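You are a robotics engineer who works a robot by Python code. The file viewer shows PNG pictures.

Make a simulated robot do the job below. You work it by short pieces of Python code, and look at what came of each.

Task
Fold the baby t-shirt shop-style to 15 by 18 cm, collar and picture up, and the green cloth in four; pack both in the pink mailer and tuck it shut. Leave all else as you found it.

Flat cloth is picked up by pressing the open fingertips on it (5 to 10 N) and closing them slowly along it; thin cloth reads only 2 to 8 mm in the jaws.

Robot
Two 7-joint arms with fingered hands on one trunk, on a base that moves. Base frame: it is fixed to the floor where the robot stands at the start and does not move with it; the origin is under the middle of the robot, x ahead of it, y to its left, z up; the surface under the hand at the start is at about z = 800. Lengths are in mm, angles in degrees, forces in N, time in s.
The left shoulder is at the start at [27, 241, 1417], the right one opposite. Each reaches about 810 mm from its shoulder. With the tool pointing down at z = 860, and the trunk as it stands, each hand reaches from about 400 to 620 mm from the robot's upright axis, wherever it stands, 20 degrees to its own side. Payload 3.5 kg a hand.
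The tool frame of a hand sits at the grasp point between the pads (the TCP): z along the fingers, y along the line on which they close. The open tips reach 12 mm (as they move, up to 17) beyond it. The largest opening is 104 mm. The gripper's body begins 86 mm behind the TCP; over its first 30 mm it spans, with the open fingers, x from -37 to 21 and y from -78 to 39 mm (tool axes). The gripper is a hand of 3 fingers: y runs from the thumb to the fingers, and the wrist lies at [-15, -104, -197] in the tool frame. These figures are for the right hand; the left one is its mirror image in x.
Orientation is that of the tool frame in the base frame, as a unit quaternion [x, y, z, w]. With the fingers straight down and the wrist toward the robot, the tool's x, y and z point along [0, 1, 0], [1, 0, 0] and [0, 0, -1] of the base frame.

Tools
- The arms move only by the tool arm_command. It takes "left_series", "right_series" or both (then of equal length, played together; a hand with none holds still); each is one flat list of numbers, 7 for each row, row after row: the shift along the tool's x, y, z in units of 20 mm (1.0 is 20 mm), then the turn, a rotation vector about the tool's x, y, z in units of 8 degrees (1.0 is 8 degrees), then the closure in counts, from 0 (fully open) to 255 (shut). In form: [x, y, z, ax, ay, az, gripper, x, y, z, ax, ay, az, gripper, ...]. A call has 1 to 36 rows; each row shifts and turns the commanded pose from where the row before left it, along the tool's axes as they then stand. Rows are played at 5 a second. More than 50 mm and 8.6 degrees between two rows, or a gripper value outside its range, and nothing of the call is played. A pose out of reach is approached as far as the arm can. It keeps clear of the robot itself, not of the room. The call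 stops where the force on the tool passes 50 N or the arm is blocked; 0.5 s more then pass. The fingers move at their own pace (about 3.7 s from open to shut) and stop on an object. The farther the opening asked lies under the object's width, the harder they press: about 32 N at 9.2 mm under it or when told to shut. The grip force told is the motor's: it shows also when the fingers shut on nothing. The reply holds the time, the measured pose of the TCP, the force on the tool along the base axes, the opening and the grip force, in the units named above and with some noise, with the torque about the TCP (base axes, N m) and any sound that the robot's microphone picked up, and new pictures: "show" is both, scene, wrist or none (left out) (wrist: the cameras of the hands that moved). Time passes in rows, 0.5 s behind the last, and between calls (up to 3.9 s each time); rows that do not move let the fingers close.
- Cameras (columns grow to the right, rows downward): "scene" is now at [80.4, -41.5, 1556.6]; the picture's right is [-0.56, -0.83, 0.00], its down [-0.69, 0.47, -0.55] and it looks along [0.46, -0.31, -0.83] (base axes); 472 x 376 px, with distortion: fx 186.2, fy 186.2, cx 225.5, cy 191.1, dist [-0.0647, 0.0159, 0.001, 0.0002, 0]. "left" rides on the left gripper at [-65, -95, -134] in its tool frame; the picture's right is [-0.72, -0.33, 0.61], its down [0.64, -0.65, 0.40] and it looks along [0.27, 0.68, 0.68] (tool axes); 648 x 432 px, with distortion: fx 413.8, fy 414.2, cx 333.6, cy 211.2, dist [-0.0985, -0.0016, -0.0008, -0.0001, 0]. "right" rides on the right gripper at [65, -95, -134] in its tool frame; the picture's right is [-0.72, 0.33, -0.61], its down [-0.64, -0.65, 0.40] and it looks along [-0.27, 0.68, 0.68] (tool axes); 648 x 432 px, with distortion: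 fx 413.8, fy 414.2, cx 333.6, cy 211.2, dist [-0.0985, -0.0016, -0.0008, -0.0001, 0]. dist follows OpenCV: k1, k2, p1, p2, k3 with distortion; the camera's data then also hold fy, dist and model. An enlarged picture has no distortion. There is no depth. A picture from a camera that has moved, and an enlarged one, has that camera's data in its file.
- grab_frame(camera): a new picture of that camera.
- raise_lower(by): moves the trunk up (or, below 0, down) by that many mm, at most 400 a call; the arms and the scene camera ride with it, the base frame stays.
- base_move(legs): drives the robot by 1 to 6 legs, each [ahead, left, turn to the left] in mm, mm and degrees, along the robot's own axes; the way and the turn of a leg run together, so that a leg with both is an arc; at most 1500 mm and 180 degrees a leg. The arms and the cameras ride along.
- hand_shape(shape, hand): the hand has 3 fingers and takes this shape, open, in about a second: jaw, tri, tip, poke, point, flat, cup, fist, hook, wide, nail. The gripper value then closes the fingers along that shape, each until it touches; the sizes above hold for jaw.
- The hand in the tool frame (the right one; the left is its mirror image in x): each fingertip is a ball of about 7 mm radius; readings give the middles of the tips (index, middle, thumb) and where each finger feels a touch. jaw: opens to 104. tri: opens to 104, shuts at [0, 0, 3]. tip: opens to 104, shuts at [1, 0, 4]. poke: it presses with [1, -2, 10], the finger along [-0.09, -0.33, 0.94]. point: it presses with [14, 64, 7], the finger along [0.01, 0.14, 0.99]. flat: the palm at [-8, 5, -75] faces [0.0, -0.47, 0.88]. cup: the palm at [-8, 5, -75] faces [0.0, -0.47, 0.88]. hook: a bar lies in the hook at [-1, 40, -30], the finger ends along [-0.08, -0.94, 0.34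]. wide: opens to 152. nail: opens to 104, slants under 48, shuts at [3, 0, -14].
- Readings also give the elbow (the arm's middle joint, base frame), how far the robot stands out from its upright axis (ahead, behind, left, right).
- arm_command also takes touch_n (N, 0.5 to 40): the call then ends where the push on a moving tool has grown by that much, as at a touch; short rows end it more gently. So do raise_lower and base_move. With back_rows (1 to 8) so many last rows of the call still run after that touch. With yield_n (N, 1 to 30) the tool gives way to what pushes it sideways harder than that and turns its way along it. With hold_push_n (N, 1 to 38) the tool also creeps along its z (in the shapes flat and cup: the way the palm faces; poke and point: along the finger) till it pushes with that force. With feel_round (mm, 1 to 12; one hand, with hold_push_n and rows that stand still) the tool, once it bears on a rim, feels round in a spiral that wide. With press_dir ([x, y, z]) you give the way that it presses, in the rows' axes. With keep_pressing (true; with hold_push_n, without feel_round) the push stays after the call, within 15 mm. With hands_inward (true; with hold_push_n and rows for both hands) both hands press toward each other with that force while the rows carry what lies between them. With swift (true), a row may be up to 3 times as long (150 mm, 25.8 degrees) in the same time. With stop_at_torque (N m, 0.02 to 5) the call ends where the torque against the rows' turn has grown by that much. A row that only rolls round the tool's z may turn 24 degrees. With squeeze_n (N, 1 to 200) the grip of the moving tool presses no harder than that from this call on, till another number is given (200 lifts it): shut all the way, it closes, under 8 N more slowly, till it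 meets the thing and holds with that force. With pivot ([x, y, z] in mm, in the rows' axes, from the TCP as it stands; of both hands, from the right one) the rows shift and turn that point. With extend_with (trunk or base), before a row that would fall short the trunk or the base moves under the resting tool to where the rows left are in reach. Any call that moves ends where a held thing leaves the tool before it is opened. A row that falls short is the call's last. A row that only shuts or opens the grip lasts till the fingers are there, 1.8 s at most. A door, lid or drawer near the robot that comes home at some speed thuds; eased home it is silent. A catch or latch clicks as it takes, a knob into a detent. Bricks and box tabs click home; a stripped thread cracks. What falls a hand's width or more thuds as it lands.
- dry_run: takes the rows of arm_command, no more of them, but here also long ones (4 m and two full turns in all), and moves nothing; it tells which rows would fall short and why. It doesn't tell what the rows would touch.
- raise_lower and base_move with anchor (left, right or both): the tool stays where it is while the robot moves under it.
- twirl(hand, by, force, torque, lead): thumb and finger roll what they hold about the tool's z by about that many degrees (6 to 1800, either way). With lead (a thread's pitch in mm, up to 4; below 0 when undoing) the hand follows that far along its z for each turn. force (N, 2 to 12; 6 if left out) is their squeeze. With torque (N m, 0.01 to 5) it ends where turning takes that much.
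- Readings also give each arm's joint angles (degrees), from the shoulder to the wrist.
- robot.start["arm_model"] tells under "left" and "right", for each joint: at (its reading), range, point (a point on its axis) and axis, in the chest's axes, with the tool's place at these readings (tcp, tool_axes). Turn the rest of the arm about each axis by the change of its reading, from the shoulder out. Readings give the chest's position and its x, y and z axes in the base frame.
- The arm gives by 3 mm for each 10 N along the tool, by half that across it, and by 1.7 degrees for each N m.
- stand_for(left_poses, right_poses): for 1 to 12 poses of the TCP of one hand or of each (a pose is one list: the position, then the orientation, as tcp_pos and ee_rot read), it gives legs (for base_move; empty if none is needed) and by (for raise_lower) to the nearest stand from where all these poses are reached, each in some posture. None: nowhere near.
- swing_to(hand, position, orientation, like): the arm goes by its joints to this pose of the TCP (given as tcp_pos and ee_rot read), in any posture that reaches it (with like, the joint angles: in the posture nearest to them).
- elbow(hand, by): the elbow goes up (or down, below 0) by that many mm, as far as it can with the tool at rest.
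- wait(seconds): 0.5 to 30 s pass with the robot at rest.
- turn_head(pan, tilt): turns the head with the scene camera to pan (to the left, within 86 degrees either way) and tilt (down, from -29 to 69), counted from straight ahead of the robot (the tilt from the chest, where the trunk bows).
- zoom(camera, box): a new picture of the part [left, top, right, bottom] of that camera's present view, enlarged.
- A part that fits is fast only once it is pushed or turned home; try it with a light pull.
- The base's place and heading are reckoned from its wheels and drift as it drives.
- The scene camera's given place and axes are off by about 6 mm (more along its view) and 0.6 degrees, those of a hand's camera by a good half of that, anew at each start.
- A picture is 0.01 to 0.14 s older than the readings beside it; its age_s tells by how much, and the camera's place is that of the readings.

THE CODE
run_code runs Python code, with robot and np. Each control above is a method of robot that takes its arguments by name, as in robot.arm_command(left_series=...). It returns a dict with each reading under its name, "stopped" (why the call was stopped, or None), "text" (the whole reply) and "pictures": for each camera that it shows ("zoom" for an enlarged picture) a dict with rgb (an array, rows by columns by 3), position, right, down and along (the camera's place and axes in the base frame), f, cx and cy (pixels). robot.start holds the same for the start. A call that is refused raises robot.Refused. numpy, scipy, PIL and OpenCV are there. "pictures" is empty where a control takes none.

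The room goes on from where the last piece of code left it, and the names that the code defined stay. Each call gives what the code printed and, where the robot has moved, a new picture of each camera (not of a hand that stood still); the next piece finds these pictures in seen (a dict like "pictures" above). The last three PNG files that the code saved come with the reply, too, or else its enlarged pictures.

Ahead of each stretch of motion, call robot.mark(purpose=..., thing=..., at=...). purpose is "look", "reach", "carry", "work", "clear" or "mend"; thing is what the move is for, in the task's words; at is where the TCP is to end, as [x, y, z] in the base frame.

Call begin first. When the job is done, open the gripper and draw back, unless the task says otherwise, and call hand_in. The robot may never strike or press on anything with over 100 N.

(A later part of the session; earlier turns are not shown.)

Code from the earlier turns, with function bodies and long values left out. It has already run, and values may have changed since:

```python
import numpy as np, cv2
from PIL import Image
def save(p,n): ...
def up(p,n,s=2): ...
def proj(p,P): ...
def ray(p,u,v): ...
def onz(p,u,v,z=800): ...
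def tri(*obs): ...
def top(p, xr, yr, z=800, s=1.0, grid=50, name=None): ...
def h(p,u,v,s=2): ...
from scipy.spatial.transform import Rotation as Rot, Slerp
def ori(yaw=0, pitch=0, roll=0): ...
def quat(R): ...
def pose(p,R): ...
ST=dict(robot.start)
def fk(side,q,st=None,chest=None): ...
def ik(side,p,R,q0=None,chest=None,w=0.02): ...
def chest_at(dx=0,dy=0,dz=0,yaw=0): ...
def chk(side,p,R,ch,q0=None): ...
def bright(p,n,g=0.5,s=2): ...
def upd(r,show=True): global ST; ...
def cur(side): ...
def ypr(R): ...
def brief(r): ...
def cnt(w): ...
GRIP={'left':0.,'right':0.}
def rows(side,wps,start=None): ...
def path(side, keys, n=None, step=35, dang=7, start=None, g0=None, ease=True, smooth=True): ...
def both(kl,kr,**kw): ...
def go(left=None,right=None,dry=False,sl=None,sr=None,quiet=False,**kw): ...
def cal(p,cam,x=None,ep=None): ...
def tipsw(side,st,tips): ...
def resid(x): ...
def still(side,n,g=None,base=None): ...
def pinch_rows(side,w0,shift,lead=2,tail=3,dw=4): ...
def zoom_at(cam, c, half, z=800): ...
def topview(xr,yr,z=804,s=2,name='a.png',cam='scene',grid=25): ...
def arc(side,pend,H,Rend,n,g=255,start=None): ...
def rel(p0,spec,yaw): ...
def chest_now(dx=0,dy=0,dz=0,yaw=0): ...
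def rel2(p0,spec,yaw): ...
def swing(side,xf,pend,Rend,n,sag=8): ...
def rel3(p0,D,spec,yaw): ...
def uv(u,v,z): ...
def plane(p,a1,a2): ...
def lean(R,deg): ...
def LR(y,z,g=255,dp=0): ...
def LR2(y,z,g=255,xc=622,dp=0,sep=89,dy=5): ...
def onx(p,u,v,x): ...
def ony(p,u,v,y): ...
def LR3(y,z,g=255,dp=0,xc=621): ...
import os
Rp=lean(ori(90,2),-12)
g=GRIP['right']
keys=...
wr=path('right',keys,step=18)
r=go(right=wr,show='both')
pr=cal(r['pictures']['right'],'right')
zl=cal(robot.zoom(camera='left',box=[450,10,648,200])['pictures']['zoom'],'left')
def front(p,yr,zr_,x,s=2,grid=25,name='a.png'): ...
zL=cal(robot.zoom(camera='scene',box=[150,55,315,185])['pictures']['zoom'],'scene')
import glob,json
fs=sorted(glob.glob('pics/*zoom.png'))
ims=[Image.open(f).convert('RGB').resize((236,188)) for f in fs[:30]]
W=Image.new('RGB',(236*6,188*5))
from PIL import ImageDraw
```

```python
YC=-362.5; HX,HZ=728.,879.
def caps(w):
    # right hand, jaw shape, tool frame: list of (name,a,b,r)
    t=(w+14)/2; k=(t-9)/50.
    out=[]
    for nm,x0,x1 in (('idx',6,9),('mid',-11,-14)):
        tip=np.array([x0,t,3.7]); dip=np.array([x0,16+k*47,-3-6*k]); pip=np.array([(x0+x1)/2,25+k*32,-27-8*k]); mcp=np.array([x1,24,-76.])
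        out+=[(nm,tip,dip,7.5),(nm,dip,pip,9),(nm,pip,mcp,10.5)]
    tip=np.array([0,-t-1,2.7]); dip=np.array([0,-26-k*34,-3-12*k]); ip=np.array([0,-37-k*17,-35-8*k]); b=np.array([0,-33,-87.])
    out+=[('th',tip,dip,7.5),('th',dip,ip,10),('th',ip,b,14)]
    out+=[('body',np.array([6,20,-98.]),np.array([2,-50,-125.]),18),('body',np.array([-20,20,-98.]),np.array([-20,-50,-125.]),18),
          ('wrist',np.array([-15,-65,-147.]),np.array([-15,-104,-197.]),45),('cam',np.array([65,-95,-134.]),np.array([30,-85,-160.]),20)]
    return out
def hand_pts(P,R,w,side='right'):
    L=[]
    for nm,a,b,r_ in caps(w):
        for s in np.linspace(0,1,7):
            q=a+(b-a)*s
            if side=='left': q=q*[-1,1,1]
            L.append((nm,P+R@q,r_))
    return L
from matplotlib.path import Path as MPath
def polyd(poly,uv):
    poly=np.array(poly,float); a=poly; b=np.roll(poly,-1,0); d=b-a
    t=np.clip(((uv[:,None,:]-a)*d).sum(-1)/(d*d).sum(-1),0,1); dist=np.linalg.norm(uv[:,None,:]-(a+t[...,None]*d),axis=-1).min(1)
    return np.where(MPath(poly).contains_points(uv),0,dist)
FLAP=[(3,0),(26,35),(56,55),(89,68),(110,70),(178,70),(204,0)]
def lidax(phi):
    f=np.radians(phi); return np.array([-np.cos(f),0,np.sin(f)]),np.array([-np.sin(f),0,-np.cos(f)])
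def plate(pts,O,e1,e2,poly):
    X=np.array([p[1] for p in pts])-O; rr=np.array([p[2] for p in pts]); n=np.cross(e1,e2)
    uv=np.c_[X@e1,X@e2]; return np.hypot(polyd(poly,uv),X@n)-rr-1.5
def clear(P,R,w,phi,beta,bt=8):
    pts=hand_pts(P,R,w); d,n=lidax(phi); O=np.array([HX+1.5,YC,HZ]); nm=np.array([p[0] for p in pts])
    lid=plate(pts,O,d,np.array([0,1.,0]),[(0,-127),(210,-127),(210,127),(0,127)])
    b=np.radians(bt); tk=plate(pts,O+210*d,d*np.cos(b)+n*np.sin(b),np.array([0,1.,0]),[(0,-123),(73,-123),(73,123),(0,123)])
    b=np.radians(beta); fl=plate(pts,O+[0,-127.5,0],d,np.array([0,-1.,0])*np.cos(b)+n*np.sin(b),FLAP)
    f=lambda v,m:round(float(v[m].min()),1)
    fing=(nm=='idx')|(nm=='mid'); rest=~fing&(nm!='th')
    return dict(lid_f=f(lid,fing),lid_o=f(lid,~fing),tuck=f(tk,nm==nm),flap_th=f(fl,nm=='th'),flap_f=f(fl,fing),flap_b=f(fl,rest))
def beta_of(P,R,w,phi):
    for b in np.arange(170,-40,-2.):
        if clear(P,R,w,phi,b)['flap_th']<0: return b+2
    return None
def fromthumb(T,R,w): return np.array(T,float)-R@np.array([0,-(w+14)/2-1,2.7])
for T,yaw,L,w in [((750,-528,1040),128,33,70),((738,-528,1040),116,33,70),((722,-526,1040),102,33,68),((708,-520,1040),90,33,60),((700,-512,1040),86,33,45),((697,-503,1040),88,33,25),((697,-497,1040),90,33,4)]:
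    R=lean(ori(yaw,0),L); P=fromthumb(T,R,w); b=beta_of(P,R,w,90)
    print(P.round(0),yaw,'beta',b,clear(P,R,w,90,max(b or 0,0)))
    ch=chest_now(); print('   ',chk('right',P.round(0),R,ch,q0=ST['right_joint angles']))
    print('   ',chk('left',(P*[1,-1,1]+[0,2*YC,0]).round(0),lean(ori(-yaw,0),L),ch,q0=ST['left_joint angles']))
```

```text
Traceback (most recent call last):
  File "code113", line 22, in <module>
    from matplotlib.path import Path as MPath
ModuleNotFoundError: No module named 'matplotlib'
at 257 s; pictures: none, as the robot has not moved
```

```python
def polyd(poly,uv):
    poly=np.array(poly,float); a=poly; b=np.roll(poly,-1,0); d=b-a
    t=np.clip(((uv[:,None,:]-a)*d).sum(-1)/(d*d).sum(-1),0,1); dist=np.linalg.norm(uv[:,None,:]-(a+t[...,None]*d),axis=-1).min(1)
    q=uv[:,None,:]-a; cr=d[None,:,0]*q[...,1]-d[None,:,1]*q[...,0]
    return np.where((cr>=0).all(1)|(cr<=0).all(1),0,dist)
FLAP=[(3,0),(26,35),(56,55),(89,68),(110,70),(178,70),(204,0)]
def lidax(phi):
    f=np.radians(phi); return np.array([-np.cos(f),0,np.sin(f)]),np.array([-np.sin(f),0,-np.cos(f)])
def plate(pts,O,e1,e2,poly):
    X=np.array([p[1] for p in pts])-O; rr=np.array([p[2] for p in pts]); n=np.cross(e1,e2)
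    uv=np.c_[X@e1,X@e2]; return np.hypot(polyd(poly,uv),X@n)-rr-1.5
def clear(P,R,w,phi,beta,bt=8):
    pts=hand_pts(P,R,w); d,n=lidax(phi); O=np.array([HX+1.5,YC,HZ]); nm=np.array([p[0] for p in pts])
    lid=plate(pts,O,d,np.array([0,1.,0]),[(0,-127),(210,-127),(210,127),(0,127)])
    b=np.radians(bt); tk=plate(pts,O+210*d,d*np.cos(b)+n*np.sin(b),np.array([0,1.,0]),[(0,-123),(73,-123),(73,123),(0,123)])
    b=np.radians(beta); fl=plate(pts,O+[0,-127.5,0],d,np.array([0,-1.,0])*np.cos(b)+n*np.sin(b),FLAP)
    f=lambda v,m:round(float(v[m].min()),1)
    fing=(nm=='idx')|(nm=='mid'); rest=~fing&(nm!='th')
    return dict(lid_f=f(lid,fing),lid_o=f(lid,~fing),tuck=f(tk,nm==nm),flap_th=f(fl,nm=='th'),flap_f=f(fl,fing),flap_b=f(fl,rest))
def beta_of(P,R,w,phi):
    for b in np.arange(170,-40,-2.):
        if clear(P,R,w,phi,b)['flap_th']<0: return b+2
    return None
def fromthumb(T,R,w): return np.array(T,float)-R@np.array([0,-(w+14)/2-1,2.7])
MIR=np.diag([1,-1,1.]); MX=np.diag([-1,1,1.])
def mirror(P,R): return np.array(P)*[1,-1,1]+[0,2*YC,0], MIR@R@MX
ch=chest_now()
for T,yaw,L,w in [((750,-528,1040),128,33,70),((738,-528,1040),116,33,70),((722,-526,1040),102,33,68),((708,-520,1040),90,33,60),((700,-512,1040),86,33,45),((697,-503,1040),88,33,25),((697,-497,1040),90,33,4)]:
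    R=lean(ori(yaw,0),L); P=fromthumb(T,R,w); b=beta_of(P,R,w,90)
    print(P.round(0),yaw,'beta',b,clear(P,R,w,90,max(b or 0,0)))
    print('   ',chk('right',P.round(0),R,ch,q0=ST['right_joint angles']))
    Pl,Rl=mirror(P,R); print('   ',chk('left',Pl.round(0),Rl,ch,q0=ST['left_joint angles']))
```

```text
[ 726. -494. 1028.] 128 beta 18.0 {'lid_f': 6.6, 'lid_o': 24.7, 'tuck': 14.8, 'flap_th': 0.2, 'flap_f': 27.9, 'flap_b': 44.3}
    right [ 726. -494. 1028.] q=[91.0, 28.0, -67.0, 57.0, 96.0, -84.0, -110.0] err=0.0,0.0 elbow=[424.0, -659.0, 1178.0] wrist=[682.0, -567.0, 1235.0]
    left [ 726. -231. 1028.] q=[91.0, 13.0, -65.0, 54.0, 88.0, -81.0, -98.0] err=0.0,0.0 elbow=[450.0, -15.0, 1174.0] wrist=[682.0, -158.0, 1235.0]
[ 721. -489. 1032.] 116 beta 34.0 {'lid_f': 4.9, 'lid_o': 29.3, 'tuck': 22.9, 'flap_th': 0.7, 'flap_f': 35.7, 'flap_b': 50.4}
    right [ 721. -489. 1032.] q=[88.0, 33.0, -64.0, 66.0, 96.0, -77.0, -97.0] err=0.0,0.0 elbow=[412.0, -682.0, 1166.0] wrist=[663.0, -577.0, 1230.0]
    left [ 721. -236. 1032.] q=[88.0, 18.0, -64.0, 64.0, 87.0, -74.0, -84.0] err=0.0,0.0 elbow=[444.0, 11.0, 1161.0] wrist=[664.0, -149.0, 1230.0]
[ 713. -485. 1038.] 102 beta 48.0 {'lid_f': 3.4, 'lid_o': 28.3, 'tuck': 26.3, 'flap_th': 0.4, 'flap_f': 40.1, 'flap_b': 57.7}
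    right [ 713. -485. 1038.] q=[84.0, 38.0, -62.0, 76.0, 94.0, -69.0, -81.0] err=0.0,0.0 elbow=[395.0, -707.0, 1152.0] wrist=[636.0, -584.0, 1223.0]
    left [ 713. -240. 1038.] q=[85.0, 24.0, -64.0, 76.0, 83.0, -66.0, -66.0] err=0.0,0.0 elbow=[434.0, 38.0, 1148.0] wrist=[636.0, -141.0, 1223.0]
[ 707. -482. 1042.] 90 beta 58.0 {'lid_f': 2.7, 'lid_o': 28.3, 'tuck': 20.6, 'flap_th': 0.4, 'flap_f': 37.5, 'flap_b': 62.9}
    right [ 707. -482. 1042.] q=[81.0, 42.0, -60.0, 85.0, 90.0, -61.0, -66.0] err=0.0,0.0 elbow=[380.0, -724.0, 1143.0] wrist=[612.0, -587.0, 1216.0]
    left [ 707. -243. 1042.] q=[83.0, 27.0, -64.0, 84.0, 76.0, -60.0, -49.0] err=0.0,0.0 elbow=[426.0, 56.0, 1139.0] wrist=[612.0, -139.0, 1215.0]
[ 700. -482. 1043.] 86 beta 68.0 {'lid_f': 7.2, 'lid_o': 28.1, 'tuck': 23.1, 'flap_th': 0.3, 'flap_f': 31.5, 'flap_b': 63.8}
    right [ 700. -482. 1043.] q=[80.0, 44.0, -60.0, 89.0, 88.0, -58.0, -60.0] err=0.0,0.0 elbow=[372.0, -733.0, 1139.0] wrist=[599.0, -588.0, 1213.0]
    left [ 700. -243. 1043.] q=[82.0, 29.0, -64.0, 89.0, 73.0, -58.0, -42.0] err=0.0,0.0 elbow=[421.0, 64.0, 1135.0] wrist=[599.0, -138.0, 1213.0]
[ 696. -483. 1043.] 88 beta 84.0 {'lid_f': 12.6, 'lid_o': 26.2, 'tuck': 28.4, 'flap_th': 0.5, 'flap_f': 19.7, 'flap_b': 56.9}
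    right [ 696. -483. 1043.] q=[80.0, 45.0, -60.0, 89.0, 89.0, -60.0, -62.0] err=0.0,0.0 elbow=[371.0, -734.0, 1140.0] wrist=[598.0, -588.0, 1215.0]
    left [ 696. -242. 1043.] q=[82.0, 29.0, -64.0, 89.0, 74.0, -59.0, -44.0] err=0.0,0.0 elbow=[421.0, 65.0, 1136.0] wrist=[598.0, -137.0, 1215.0]
[ 696. -487. 1042.] 90 beta 94.0 {'lid_f': 13.7, 'lid_o': 24.4, 'tuck': 29.9, 'flap_th': 0.3, 'flap_f': 0.4, 'flap_b': 50.9}
    right [ 696. -487. 1042.] q=[80.0, 44.0, -60.0, 88.0, 90.0, -61.0, -65.0] err=0.0,0.0 elbow=[372.0, -734.0, 1141.0] wrist=[601.0, -591.0, 1216.0]
    left [ 696. -238. 1042.] q=[82.0, 29.0, -64.0, 88.0, 76.0, -60.0, -48.0] err=0.0,0.0 elbow=[421.0, 66.0, 1137.0] wrist=[601.0, -133.0, 1215.0]
at 257 s; pictures: none, as the robot has not moved
```

```python
def K(T,yaw,w,L=33,pitch=0):
    R=lean(ori(yaw,pitch),L); return (fromthumb(T,R,w),R,cnt(w))
def Km(k): 
    P,R=mirror(k[0],k[1]); return (P,R,k[2])
K0=K((752,-531,1092),130,70); K1=K((753,-529,1046),129,70)
kr=[K((660,-520,1040),108,70,L=16),K((712,-530,1092),124,70,L=29),K0]
wr=path('right',kr,step=26); n=len(wr)
wl=path('left',[K_ for K_ in [Km(K((668,-520,1035),102,60,L=20)),Km(kr[1]),Km(K0)]],n=n)
print(n)
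for (P,R,g_),(Pl,Rl,gl) in zip(wr,wl):
    c=clear(P,R,104*(1-g_/255),90,0); Pm,Rm=mirror(Pl,Rl); c2=clear(Pm,Rm,104*(1-gl/255),90,0)
    print(P.round(0),min(c.values()),min(c,key=c.get),Pl.round(0),min(c2.values()),min(c2,key=c2.get))
go(left=wl,right=wr,dry=True)
def lidrot(P,R,phi,dl=0):
    Q=Rot.from_euler('y',-(90-phi),degrees=True).as_matrix(); O=np.array([HX+1.5,0,HZ])
    return O+Q@(np.array(P)-O), lean(Q@R,dl)
kp=K((696,-497,1040),90,4)
qr,ql=ST['right_joint angles'],ST['left_joint angles']
for phi,dl in ((90,0),(70,-3),(50,-6),(35,-8),(28,-8)):
    P,R=lidrot(kp[0],kp[1],phi,dl); print(phi,clear(P,R,4,phi,90))
    print('  ',chk('right',P.round(0),R,ch,q0=qr)); qr=ik('right',P,R,q0=qr,chest=ch)[0]
    Pl,Rl=mirror(P,R); print('  ',chk('left',Pl.round(0),Rl,ch,q0=ql)); ql=ik('left',Pl,Rl,q0=ql,chest=ch)[0]
```

```text
12
[ 595. -446.  945.] 74.9 flap_b [ 665. -263.  953.] 36.8 lid_o
[ 602. -452.  961.] 73.7 tuck [ 663. -259.  969.] 43.2 lid_f
[ 610. -458.  979.] 67.4 tuck [ 661. -254.  987.] 47.1 lid_f
[ 620. -465.  998.] 60.5 tuck [ 660. -249. 1006.] 50.0 tuck
[ 631. -471. 1017.] 54.8 tuck [ 660. -245. 1023.] 53.4 tuck
[ 643. -478. 1035.] 52.7 tuck [ 660. -241. 1039.] 51.3 flap_th
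[ 656. -483. 1052.] 49.0 flap_th [ 663. -238. 1056.] 44.2 flap_th
[ 668. -489. 1070.] 34.3 flap_th [ 670. -235. 1070.] 34.0 flap_th
[ 681. -493. 1081.] 24.3 flap_th [ 680. -233. 1080.] 25.7 flap_th
[ 696. -495. 1083.] 16.6 flap_th [ 690. -231. 1083.] 19.3 flap_th
[ 712. -497. 1082.] 15.8 flap_th [ 707. -229. 1082.] 14.6 flap_th
[ 727. -498. 1079.] 6.7 lid_f [ 727. -227. 1079.] 6.7 lid_f
every row is in reach
left fingertips at the last pose, as now bent (base frame): [[715.0, -237.0, 1067.0], [726.0, -248.0, 1074.0], [739.0, -212.0, 1083.0]]
right fingertips at the last pose, as now bent (base frame): [[721.0, -487.0, 1071.0], [709.0, -494.0, 1124.0], [736.0, -509.0, 1082.0]]
90 {'lid_f': 14.7, 'lid_o': 25.3, 'tuck': 30.8, 'flap_th': -2.0, 'flap_f': 3.0, 'flap_b': 52.6}
   right [ 695. -487. 1042.] q=[80.0, 45.0, -60.0, 88.0, 90.0, -61.0, -65.0] err=0.0,0.0 elbow=[371.0, -734.0, 1141.0] wrist=[600.0, -592.0, 1215.0]
   left [ 695. -238. 1042.] q=[82.0, 29.0, -64.0, 88.0, 76.0, -60.0, -47.0] err=0.0,0.0 elbow=[421.0, 67.0, 1137.0] wrist=[600.0, -134.0, 1216.0]
70 {'lid_f': 14.6, 'lid_o': 25.4, 'tuck': 29.3, 'flap_th': -2.0, 'flap_f': 3.0, 'flap_b': 53.8}
   right [ 641. -487. 1020.] q=[65.0, 59.0, -58.0, 116.0, 69.0, -42.0, -55.0] err=0.0,0.0 elbow=[302.0, -785.0, 1115.0] wrist=[500.0, -591.0, 1158.0]
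   left [ 641. -238. 1020.] q=[68.0, 38.0, -61.0, 115.0, 46.0, -54.0, -34.0] err=0.0,0.0 elbow=[378.0, 107.0, 1083.0] wrist=[500.0, -134.0, 1159.0]
50 {'lid_f': 14.5, 'lid_o': 25.6, 'tuck': 27.9, 'flap_th': -2.0, 'flap_f': 3.0, 'flap_b': 54.8}
   right [ 598. -487.  982.] q=[32.0, 62.0, -42.0, 128.0, 34.0, -27.0, -46.0] err=0.0,0.0 elbow=[231.0, -795.0, 1061.0] wrist=[422.0, -591.0, 1073.0]
   left [ 598. -238.  982.] q=[46.0, 40.0, -59.0, 128.0, 10.0, -47.0, -30.0] err=0.0,0.0 elbow=[316.0, 118.0, 1013.0] wrist=[422.0, -133.0, 1073.0]
35 {'lid_f': 14.4, 'lid_o': 25.7, 'tuck': 26.9, 'flap_th': -2.0, 'flap_f': 3.0, 'flap_b': 55.3}
   right [ 576. -487.  944.] q=[7.0, 52.0, -28.0, 125.0, 15.0, -12.0, -55.0] err=0.0,0.0 elbow=[168.0, -768.0, 1001.0] wrist=[384.0, -591.0, 993.0]
   left [ 576. -238.  944.] q=[26.0, 38.0, -54.0, 125.0, -18.0, -32.0, -30.0] err=0.0,0.0 elbow=[246.0, 108.0, 962.0] wrist=[384.0, -134.0, 993.0]
28 {'lid_f': 14.4, 'lid_o': 25.7, 'tuck': 26.9, 'flap_th': -2.0, 'flap_f': 3.0, 'flap_b': 55.3}
   right [ 569. -487.  925.] q=[-0.0, 46.0, -25.0, 120.0, 9.0, -1.0, -61.0] err=0.0,0.0 elbow=[143.0, -748.0, 979.0] wrist=[373.0, -592.0, 951.0]
   left [ 569. -238.  925.] q=[14.0, 33.0, -47.0, 120.0, -33.0, -21.0, -29.0] err=0.0,0.0 elbow=[202.0, 87.0, 936.0] wrist=[373.0, -133.0, 951.0]
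at 257 s; pictures: scene
```

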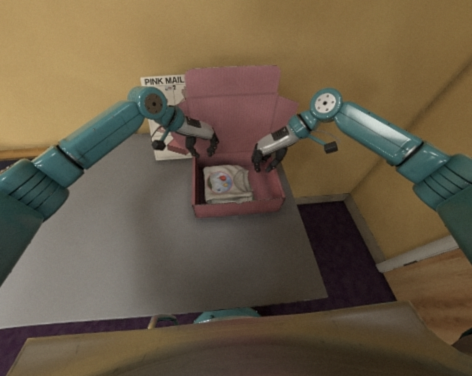

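```python
Kpre=K((716,-530,1093),125,70,L=30)
robot.mark(purpose='reach',thing='pink mailer',at=Kpre[0].round(0).tolist())
upd(robot.hand_shape(shape='jaw',hand='right'),False); GRIP['right']=0
wr=path('right',[K((660,-520,1040),108,70,L=16),Kpre],n=11)
wl=path('left',[Km(K((668,-520,1035),102,60,L=20)),Km(Kpre)],n=11)
go(left=wl,right=wr,dry=True)
r=go(left=wl,right=wr,show='both')
pr=cal(r['pictures']['right'],'right'); pl=cal(r['pictures']['left'],'left'); up(pr,'r.png',2); up(pl,'l.png',2)
zL=cal(robot.zoom(camera='scene',box=[150,55,315,185])['pictures']['zoom'],'scene'); up(zL,'z.png',2)
```

```text
every row is in reach
left fingertips at the last pose, as now bent (base frame): [[681.0, -242.0, 1072.0], [693.0, -252.0, 1078.0], [704.0, -214.0, 1086.0]]
right fingertips at the last pose, as now bent (base frame): [[664.0, -452.0, 1062.0], [674.0, -442.0, 1068.0], [723.0, -543.0, 1099.0]]
t 261.0 stopped: None
  left [693.0, -230.2, 1083.4] ypr [-121.2, -16.3, 25.4] F [-0.1, -0.3, -1.7] w 67.8 gf 0.0 q [95, 17, -63, 64, 92, -86, -87] elb [447.0, 6.0, 1195.0]
  right [692.4, -494.8, 1083.7] ypr [121.3, -16.8, -25.6] F [0.1, -1.5, 2.3] w 71.2 gf 0.2 q [94, 32, -62, 66, 98, -91, -99] elb [416.0, -678.0, 1193.0]
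  > left joints allow a turn about the tool's z of: [90.0, -170.0]
  > right joints allow a turn about the tool's z of: [180.0, -90.0]
at 261 s; pictures: scene, right, left, r.png, l.png, z.png
```

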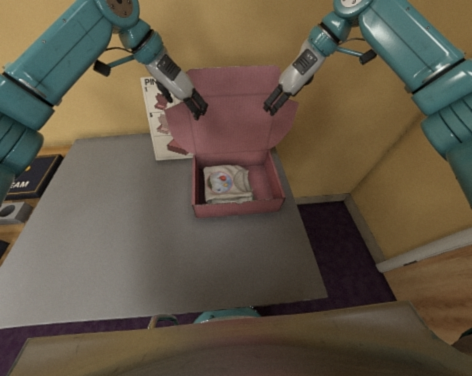

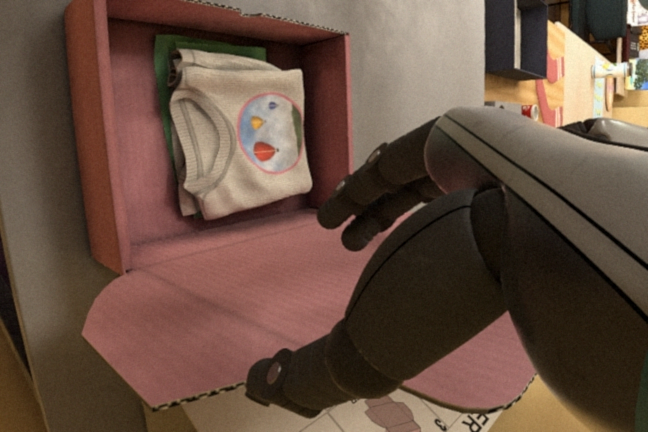

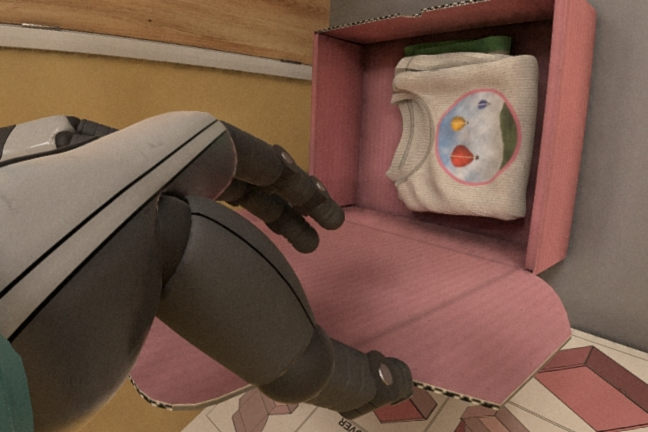

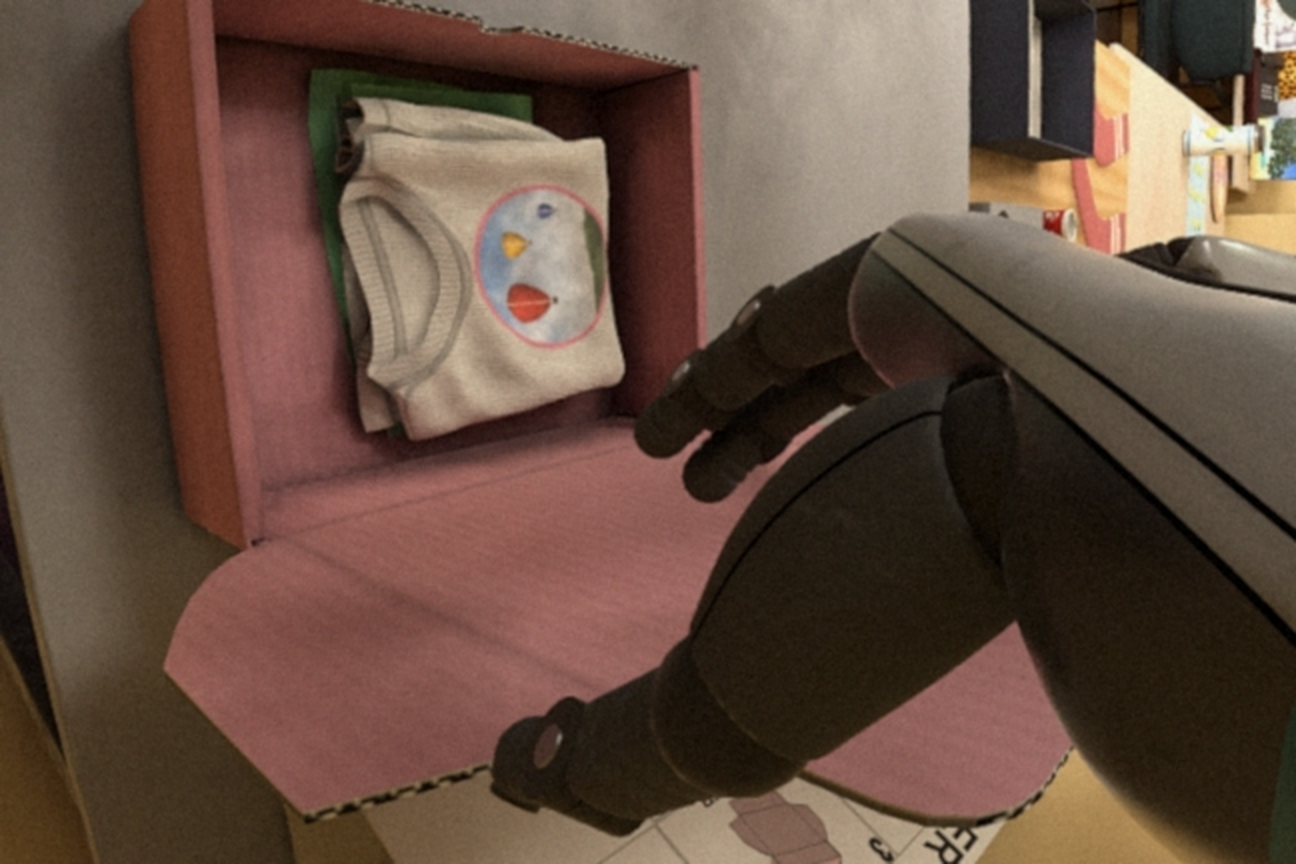

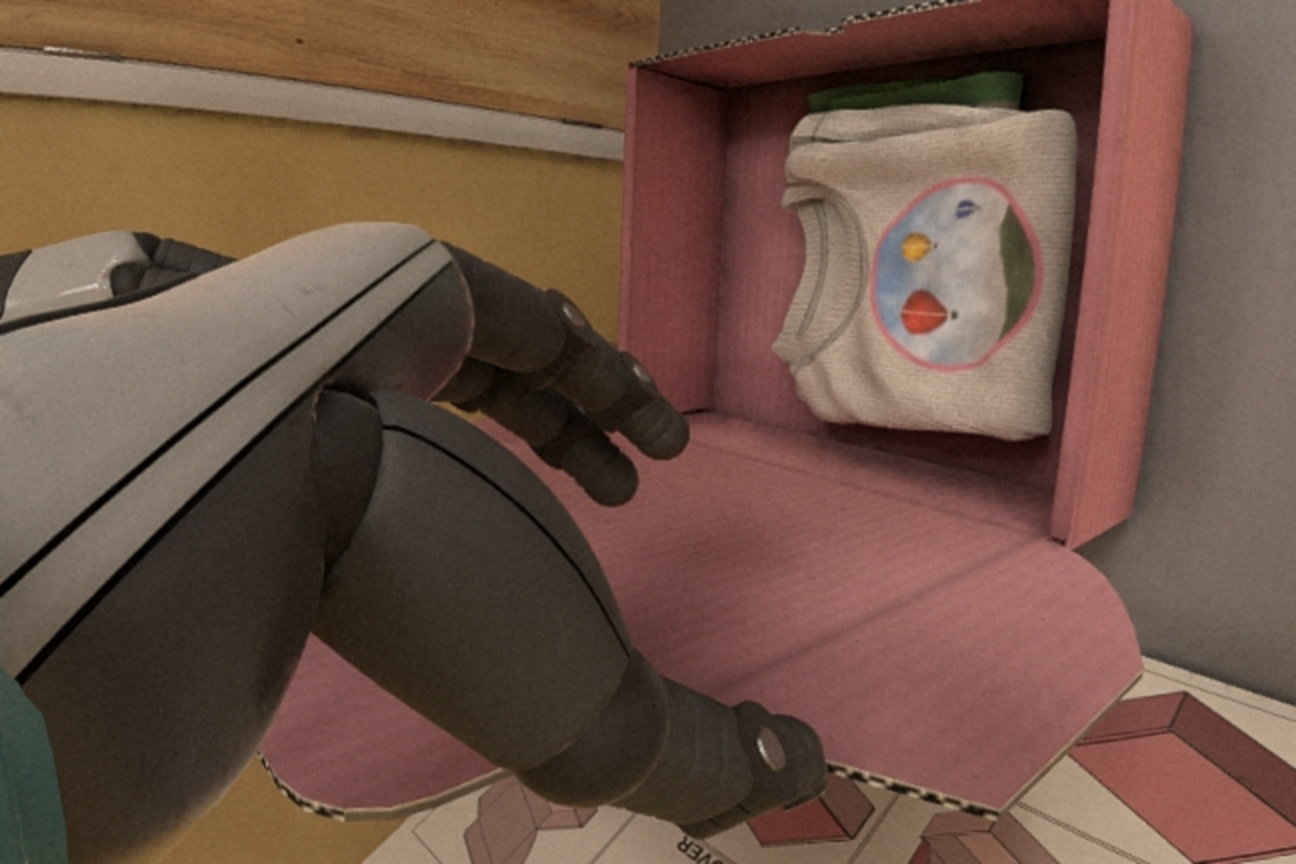

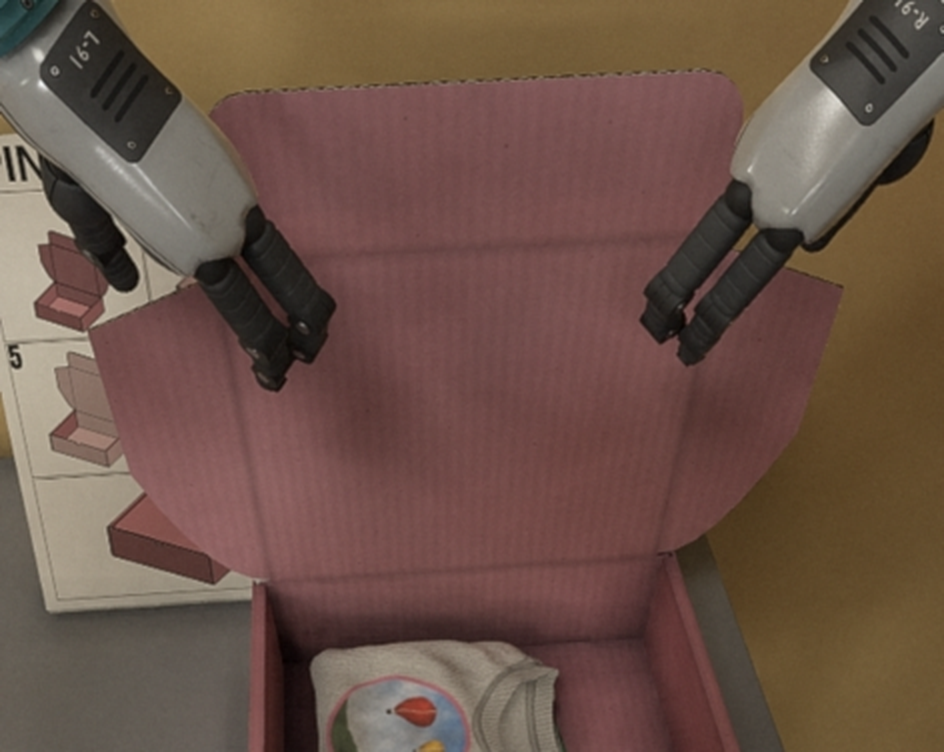

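```python
print('R flap top tip',tri(h(pr,303,815),h(zL,841,288)))
print('R flap low corner',tri(h(pr,165,667),h(zL,797,430)))
print('L flap top tip',tri(h(pl,1001,813),h(zL,89,331)))
print('L flap low corner',tri(h(pl,1142,672),h(zL,131,476)))
print('R hinge end',tri(h(pr,256,543),h(zL,665,553),h(pl,695,411)))
print('L hinge end',tri(h(pl,1062,542),h(zL,263,581)))
print('tuck R corner', tri(h(pr,1005,817),h(zL,718,72)), 'L',tri(h(pl,340,815),h(zL,230,95)))
print('front L rim',tri(h(pr,697,68),(seen['scene'] if False else cal(r['pictures']['scene'],'scene'),192.5,206)))
for nm,p_,uv in (('front R rim',pl,(630,66)),('front L rim',pr,(697,68)),('R wall outer top',pr,(188,0)),('R wall inner top',pr,(214,0)),('R wall outer back',pr,(246,548)),('R wall inner back',pr,(260,541)),('L wall inner',pl,(1110,0)),('L wall outer',pl,(1132,0)),('L in back',pl,(1052,538)),('L out back',pl,(1066,545))):
    print(nm,onz(*h(p_,*uv),882).round(1))
a=top(pr,(500,745),(-510,-215),z=828,s=2.4,grid=25); b=top(pl,(500,745),(-510,-215),z=828,s=2.4,grid=25)
Image.fromarray(np.hstack([a,b])).save('a.png')
```

```text
R flap top tip (array([ 729.8, -559.3, 1056.4]), array([0.1, 0.1]))
R flap low corner (array([ 727.2, -559.4,  971.4]), array([0.4, 0.4]))
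L flap top tip (array([ 729.7, -167.1, 1057. ]), array([0.3, 0.3]))
L flap low corner (array([ 728.9, -167.2,  969.1]), array([0.5, 0.5]))
R hinge end (array([ 731.3, -489.7,  853.7]), array([ 4.8, 21.8, 25.5]))
L hinge end (array([ 727.6, -228.5,  880.1]), array([2.3, 2.3]))
tuck R corner (array([ 733.3, -471.7, 1157.7]), array([0.3, 0.3])) L (array([ 736.3, -255.4, 1154.6]), array([2.5, 2.5]))
front L rim (array([ 517.1, -222.9,  877.6]), array([2.3, 2.3]))
front R rim [ 513.3 -498.6  882. ]
front L rim [ 519.7 -225.5  882. ]
R wall outer top [ 528.  -501.5  882. ]
R wall inner top [ 526.8 -492.2  882. ]
R wall outer back [ 728.3 -504.5  882. ]
R wall inner back [ 727.  -498.8  882. ]
L wall inner [ 523.6 -230.1  882. ]
L wall outer [ 524.7 -222.2  882. ]
L in back [ 725.  -229.9  882. ]
L out back [ 726.4 -224.   882. ]
at 261 s; pictures: a.png
```

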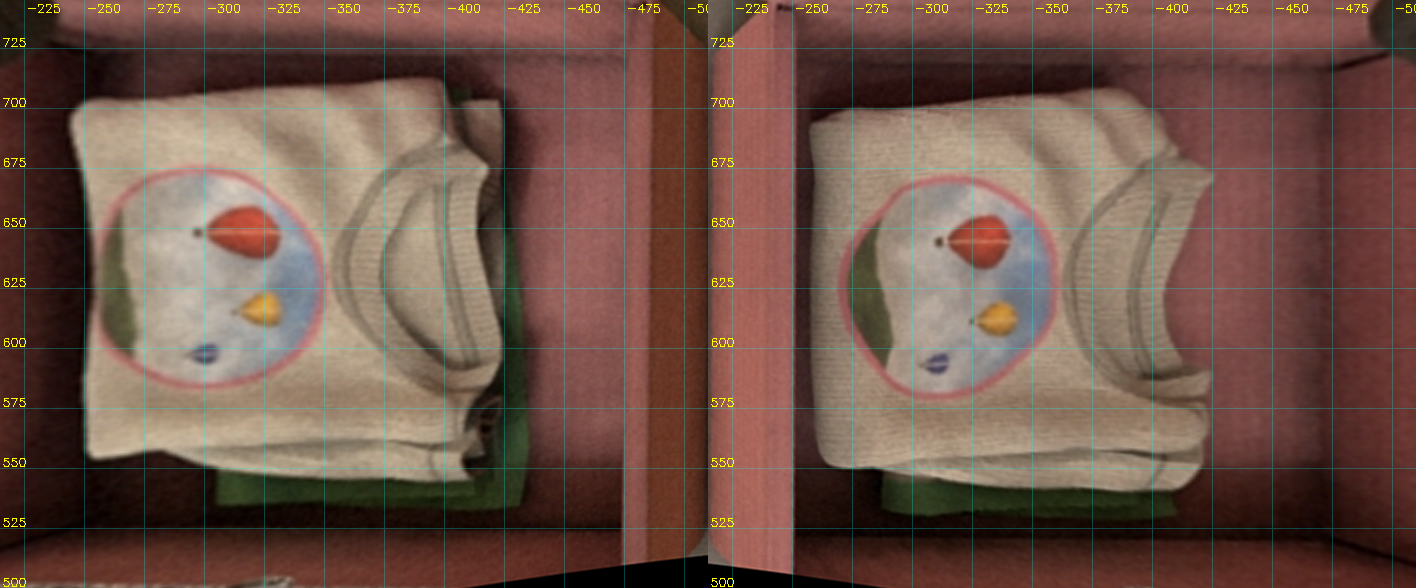

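```python
zr=cal(robot.zoom(camera='right',box=[140,20,330,235])['pictures']['zoom'],'right')
zl=cal(robot.zoom(camera='left',box=[370,20,560,235])['pictures']['zoom'],'left')
zs=cal(robot.zoom(camera='scene',box=[198,152,268,210])['pictures']['zoom'],'scene')
up(zr,'r.png',2); up(zl,'l.png',2); up(zs,'z.png',2)
print(zr['position'],zl['position'],zs['position'])
```

```text
[ 629.41315154 -608.15164819 1203.07667026] [ 627.89609296 -112.27495482 1202.62645263] [ 225.9871869  -299.41494532 1343.18718654]
at 261 s; pictures: r.png, l.png, z.png
```

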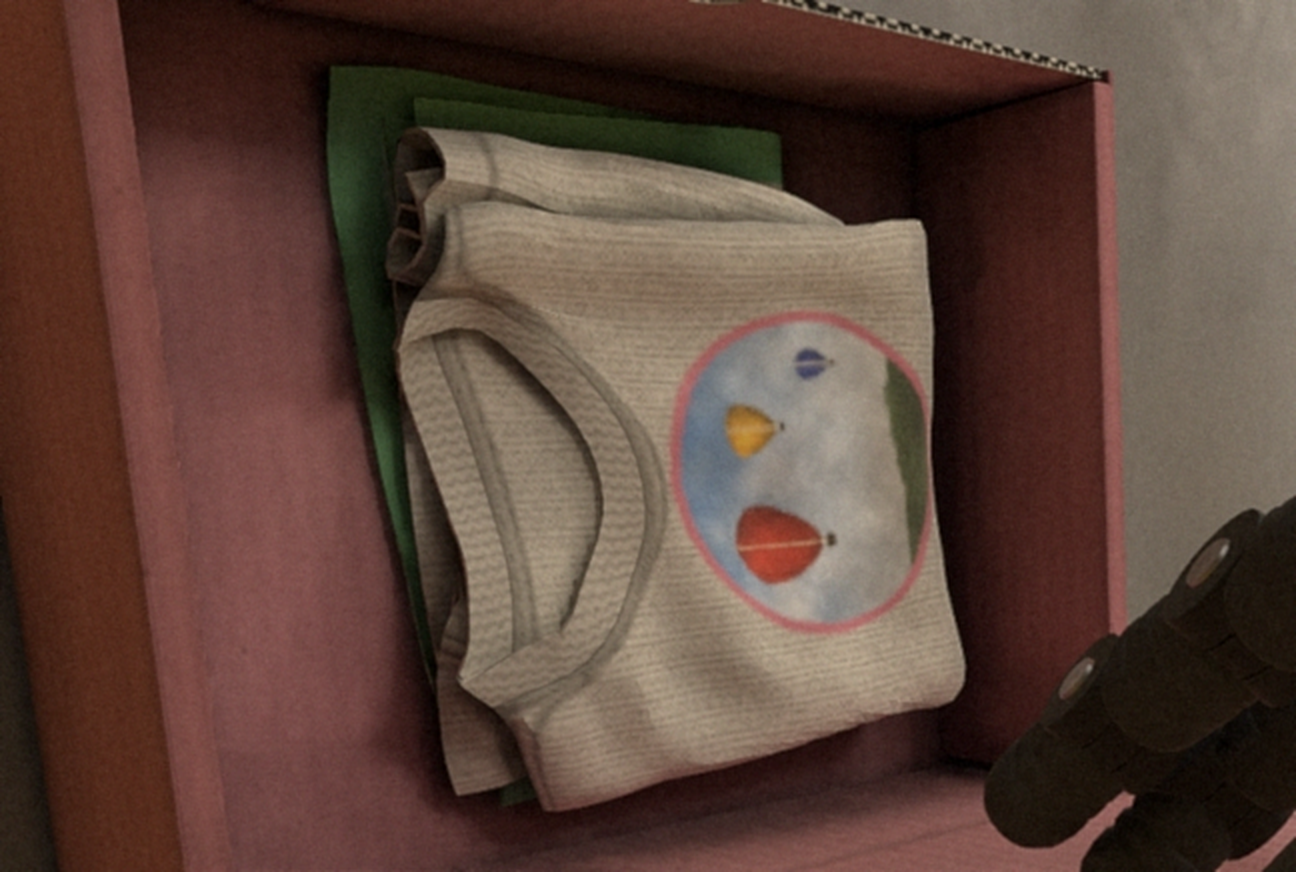

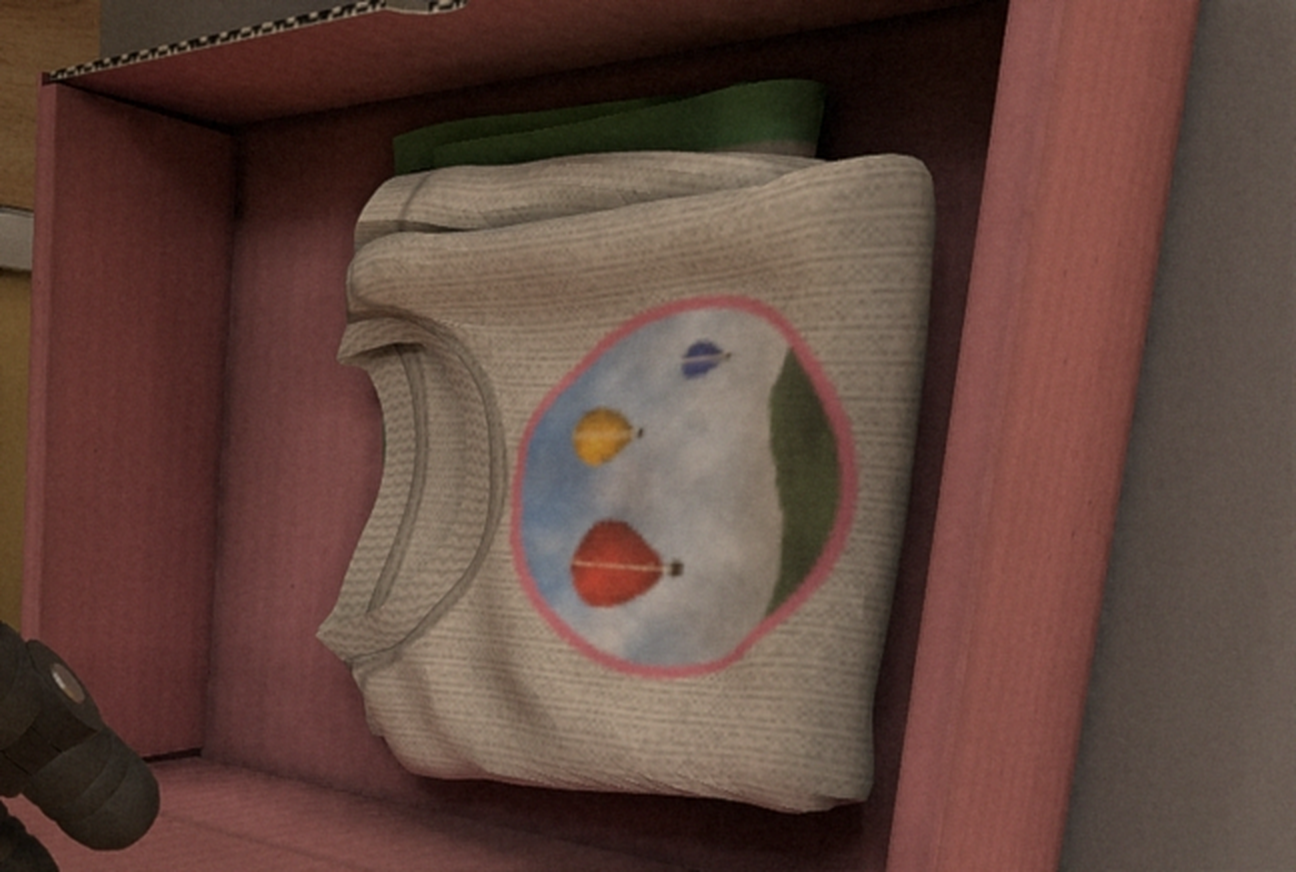

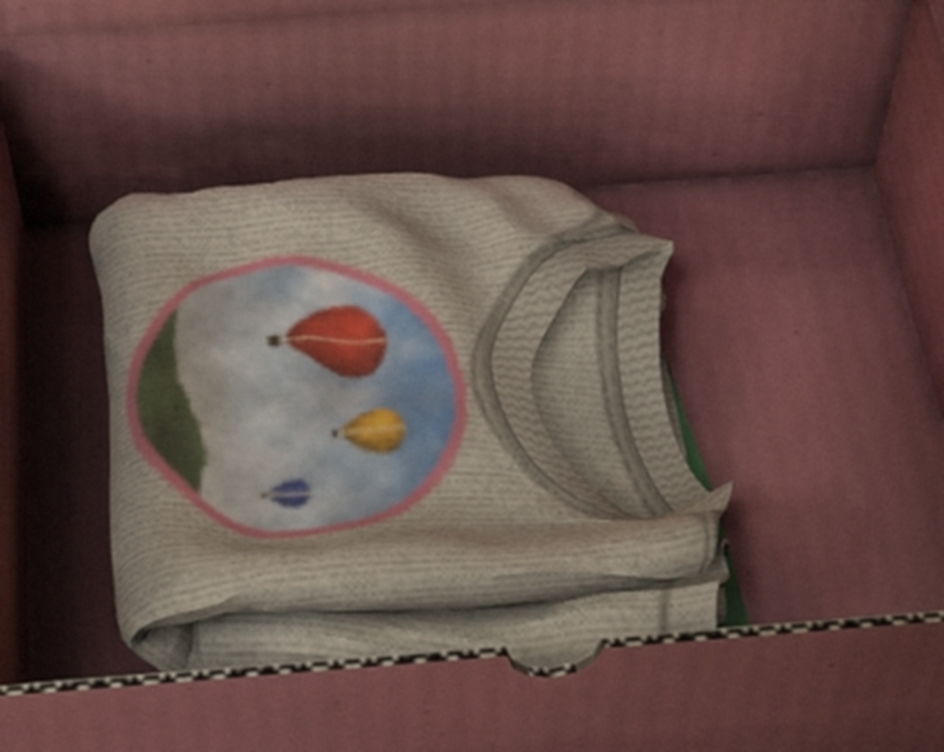

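```python
print('basket',tri(h(zr,831,540),h(zl,677,568),h(zs,274,340)))
print('collar far',tri(h(zr,460,680),h(zl,317,636),h(zs,673,242)))
print('collar near',tri(h(zr,398,350),h(zl,337,360),h(zs,733,482)))
R_=[((440,127),824),((400,150),822),((490,133),824),((600,150),824),((700,172),824),((840,222),826),((920,220),834),((965,670),838),((950,702),836),((800,745),834),((650,790),830),((555,811),828),((458,795),814),((388,270),820)]
L_=[((395,178),824),((470,167),824),((650,150),824),((900,154),830),((933,185),828),((905,500),828),((868,798),832),((810,812),830),((600,788),832),((420,776),830),((317,636),833),((337,360),828)]
A=np.array([onz(*h(zr,*uv),z) for uv,z in R_]); B=np.array([onz(*h(zl,*uv),z) for uv,z in L_])
print(A.round(0).tolist()); print(B.round(0).tolist())
for nm,X in (('right',A),('left',B),('both',np.r_[A,B])):
    print(nm,cv2.minAreaRect(X[:,:2].astype(np.float32)),np.ptp(X[:,:2],axis=0))
```

```text
basket (array([ 646. , -305.2,  838.1]), array([2.2, 2.2, 0.1]))
collar far (array([ 673.4, -420.3,  834. ]), array([1. , 1.4, 0.5]))
collar near (array([ 593.7, -423.6,  828.3]), array([2.7, 2.4, 0.4]))
[[544.0, -404.0, 824.0], [550.0, -414.0, 822.0], [544.0, -391.0, 824.0], [545.0, -361.0, 824.0], [547.0, -330.0, 824.0], [557.0, -283.0, 826.0], [556.0, -258.0, 834.0], [692.0, -254.0, 838.0], [702.0, -260.0, 836.0], [707.0, -319.0, 834.0], [712.0, -368.0, 830.0], [712.0, -396.0, 828.0], [706.0, -415.0, 814.0], [577.0, -420.0, 820.0]]
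[[541.0, -411.0, 824.0], [541.0, -385.0, 824.0], [542.0, -332.0, 824.0], [551.0, -268.0, 830.0], [558.0, -261.0, 828.0], [625.0, -258.0, 828.0], [693.0, -256.0, 832.0], [699.0, -269.0, 830.0], [702.0, -323.0, 832.0], [709.0, -382.0, 830.0], [672.0, -421.0, 833.0], [591.0, -424.0, 828.0]]
right ((626.2501220703125, -337.0592346191406), (168.61502075195312, 161.70281982421875), 1.828566551208496) [168.3774097  165.46538257]
left ((622.5020141601562, -340.4644470214844), (168.79852294921875, 164.82958984375), 2.4435110092163086) [168.00967273 168.54008075]
both ((624.7215576171875, -339.71734619140625), (171.84011840820312, 166.91888427734375), 1.828566312789917) [171.64172622 170.23490728]
at 261 s; pictures: none, as the robot has not moved
```

```python
zr2=cal(robot.zoom(camera='right',box=[160,150,250,230])['pictures']['zoom'],'right')
zl2=cal(robot.zoom(camera='left',box=[370,145,460,225])['pictures']['zoom'],'left')
zs2=cal(robot.zoom(camera='scene',box=[228,160,256,184])['pictures']['zoom'],'scene')
up(zr2,'r.png',2); up(zl2,'l.png',2); up(zs2,'z.png',2)
```

```text
at 261 s; pictures: r.png, l.png, z.png
```

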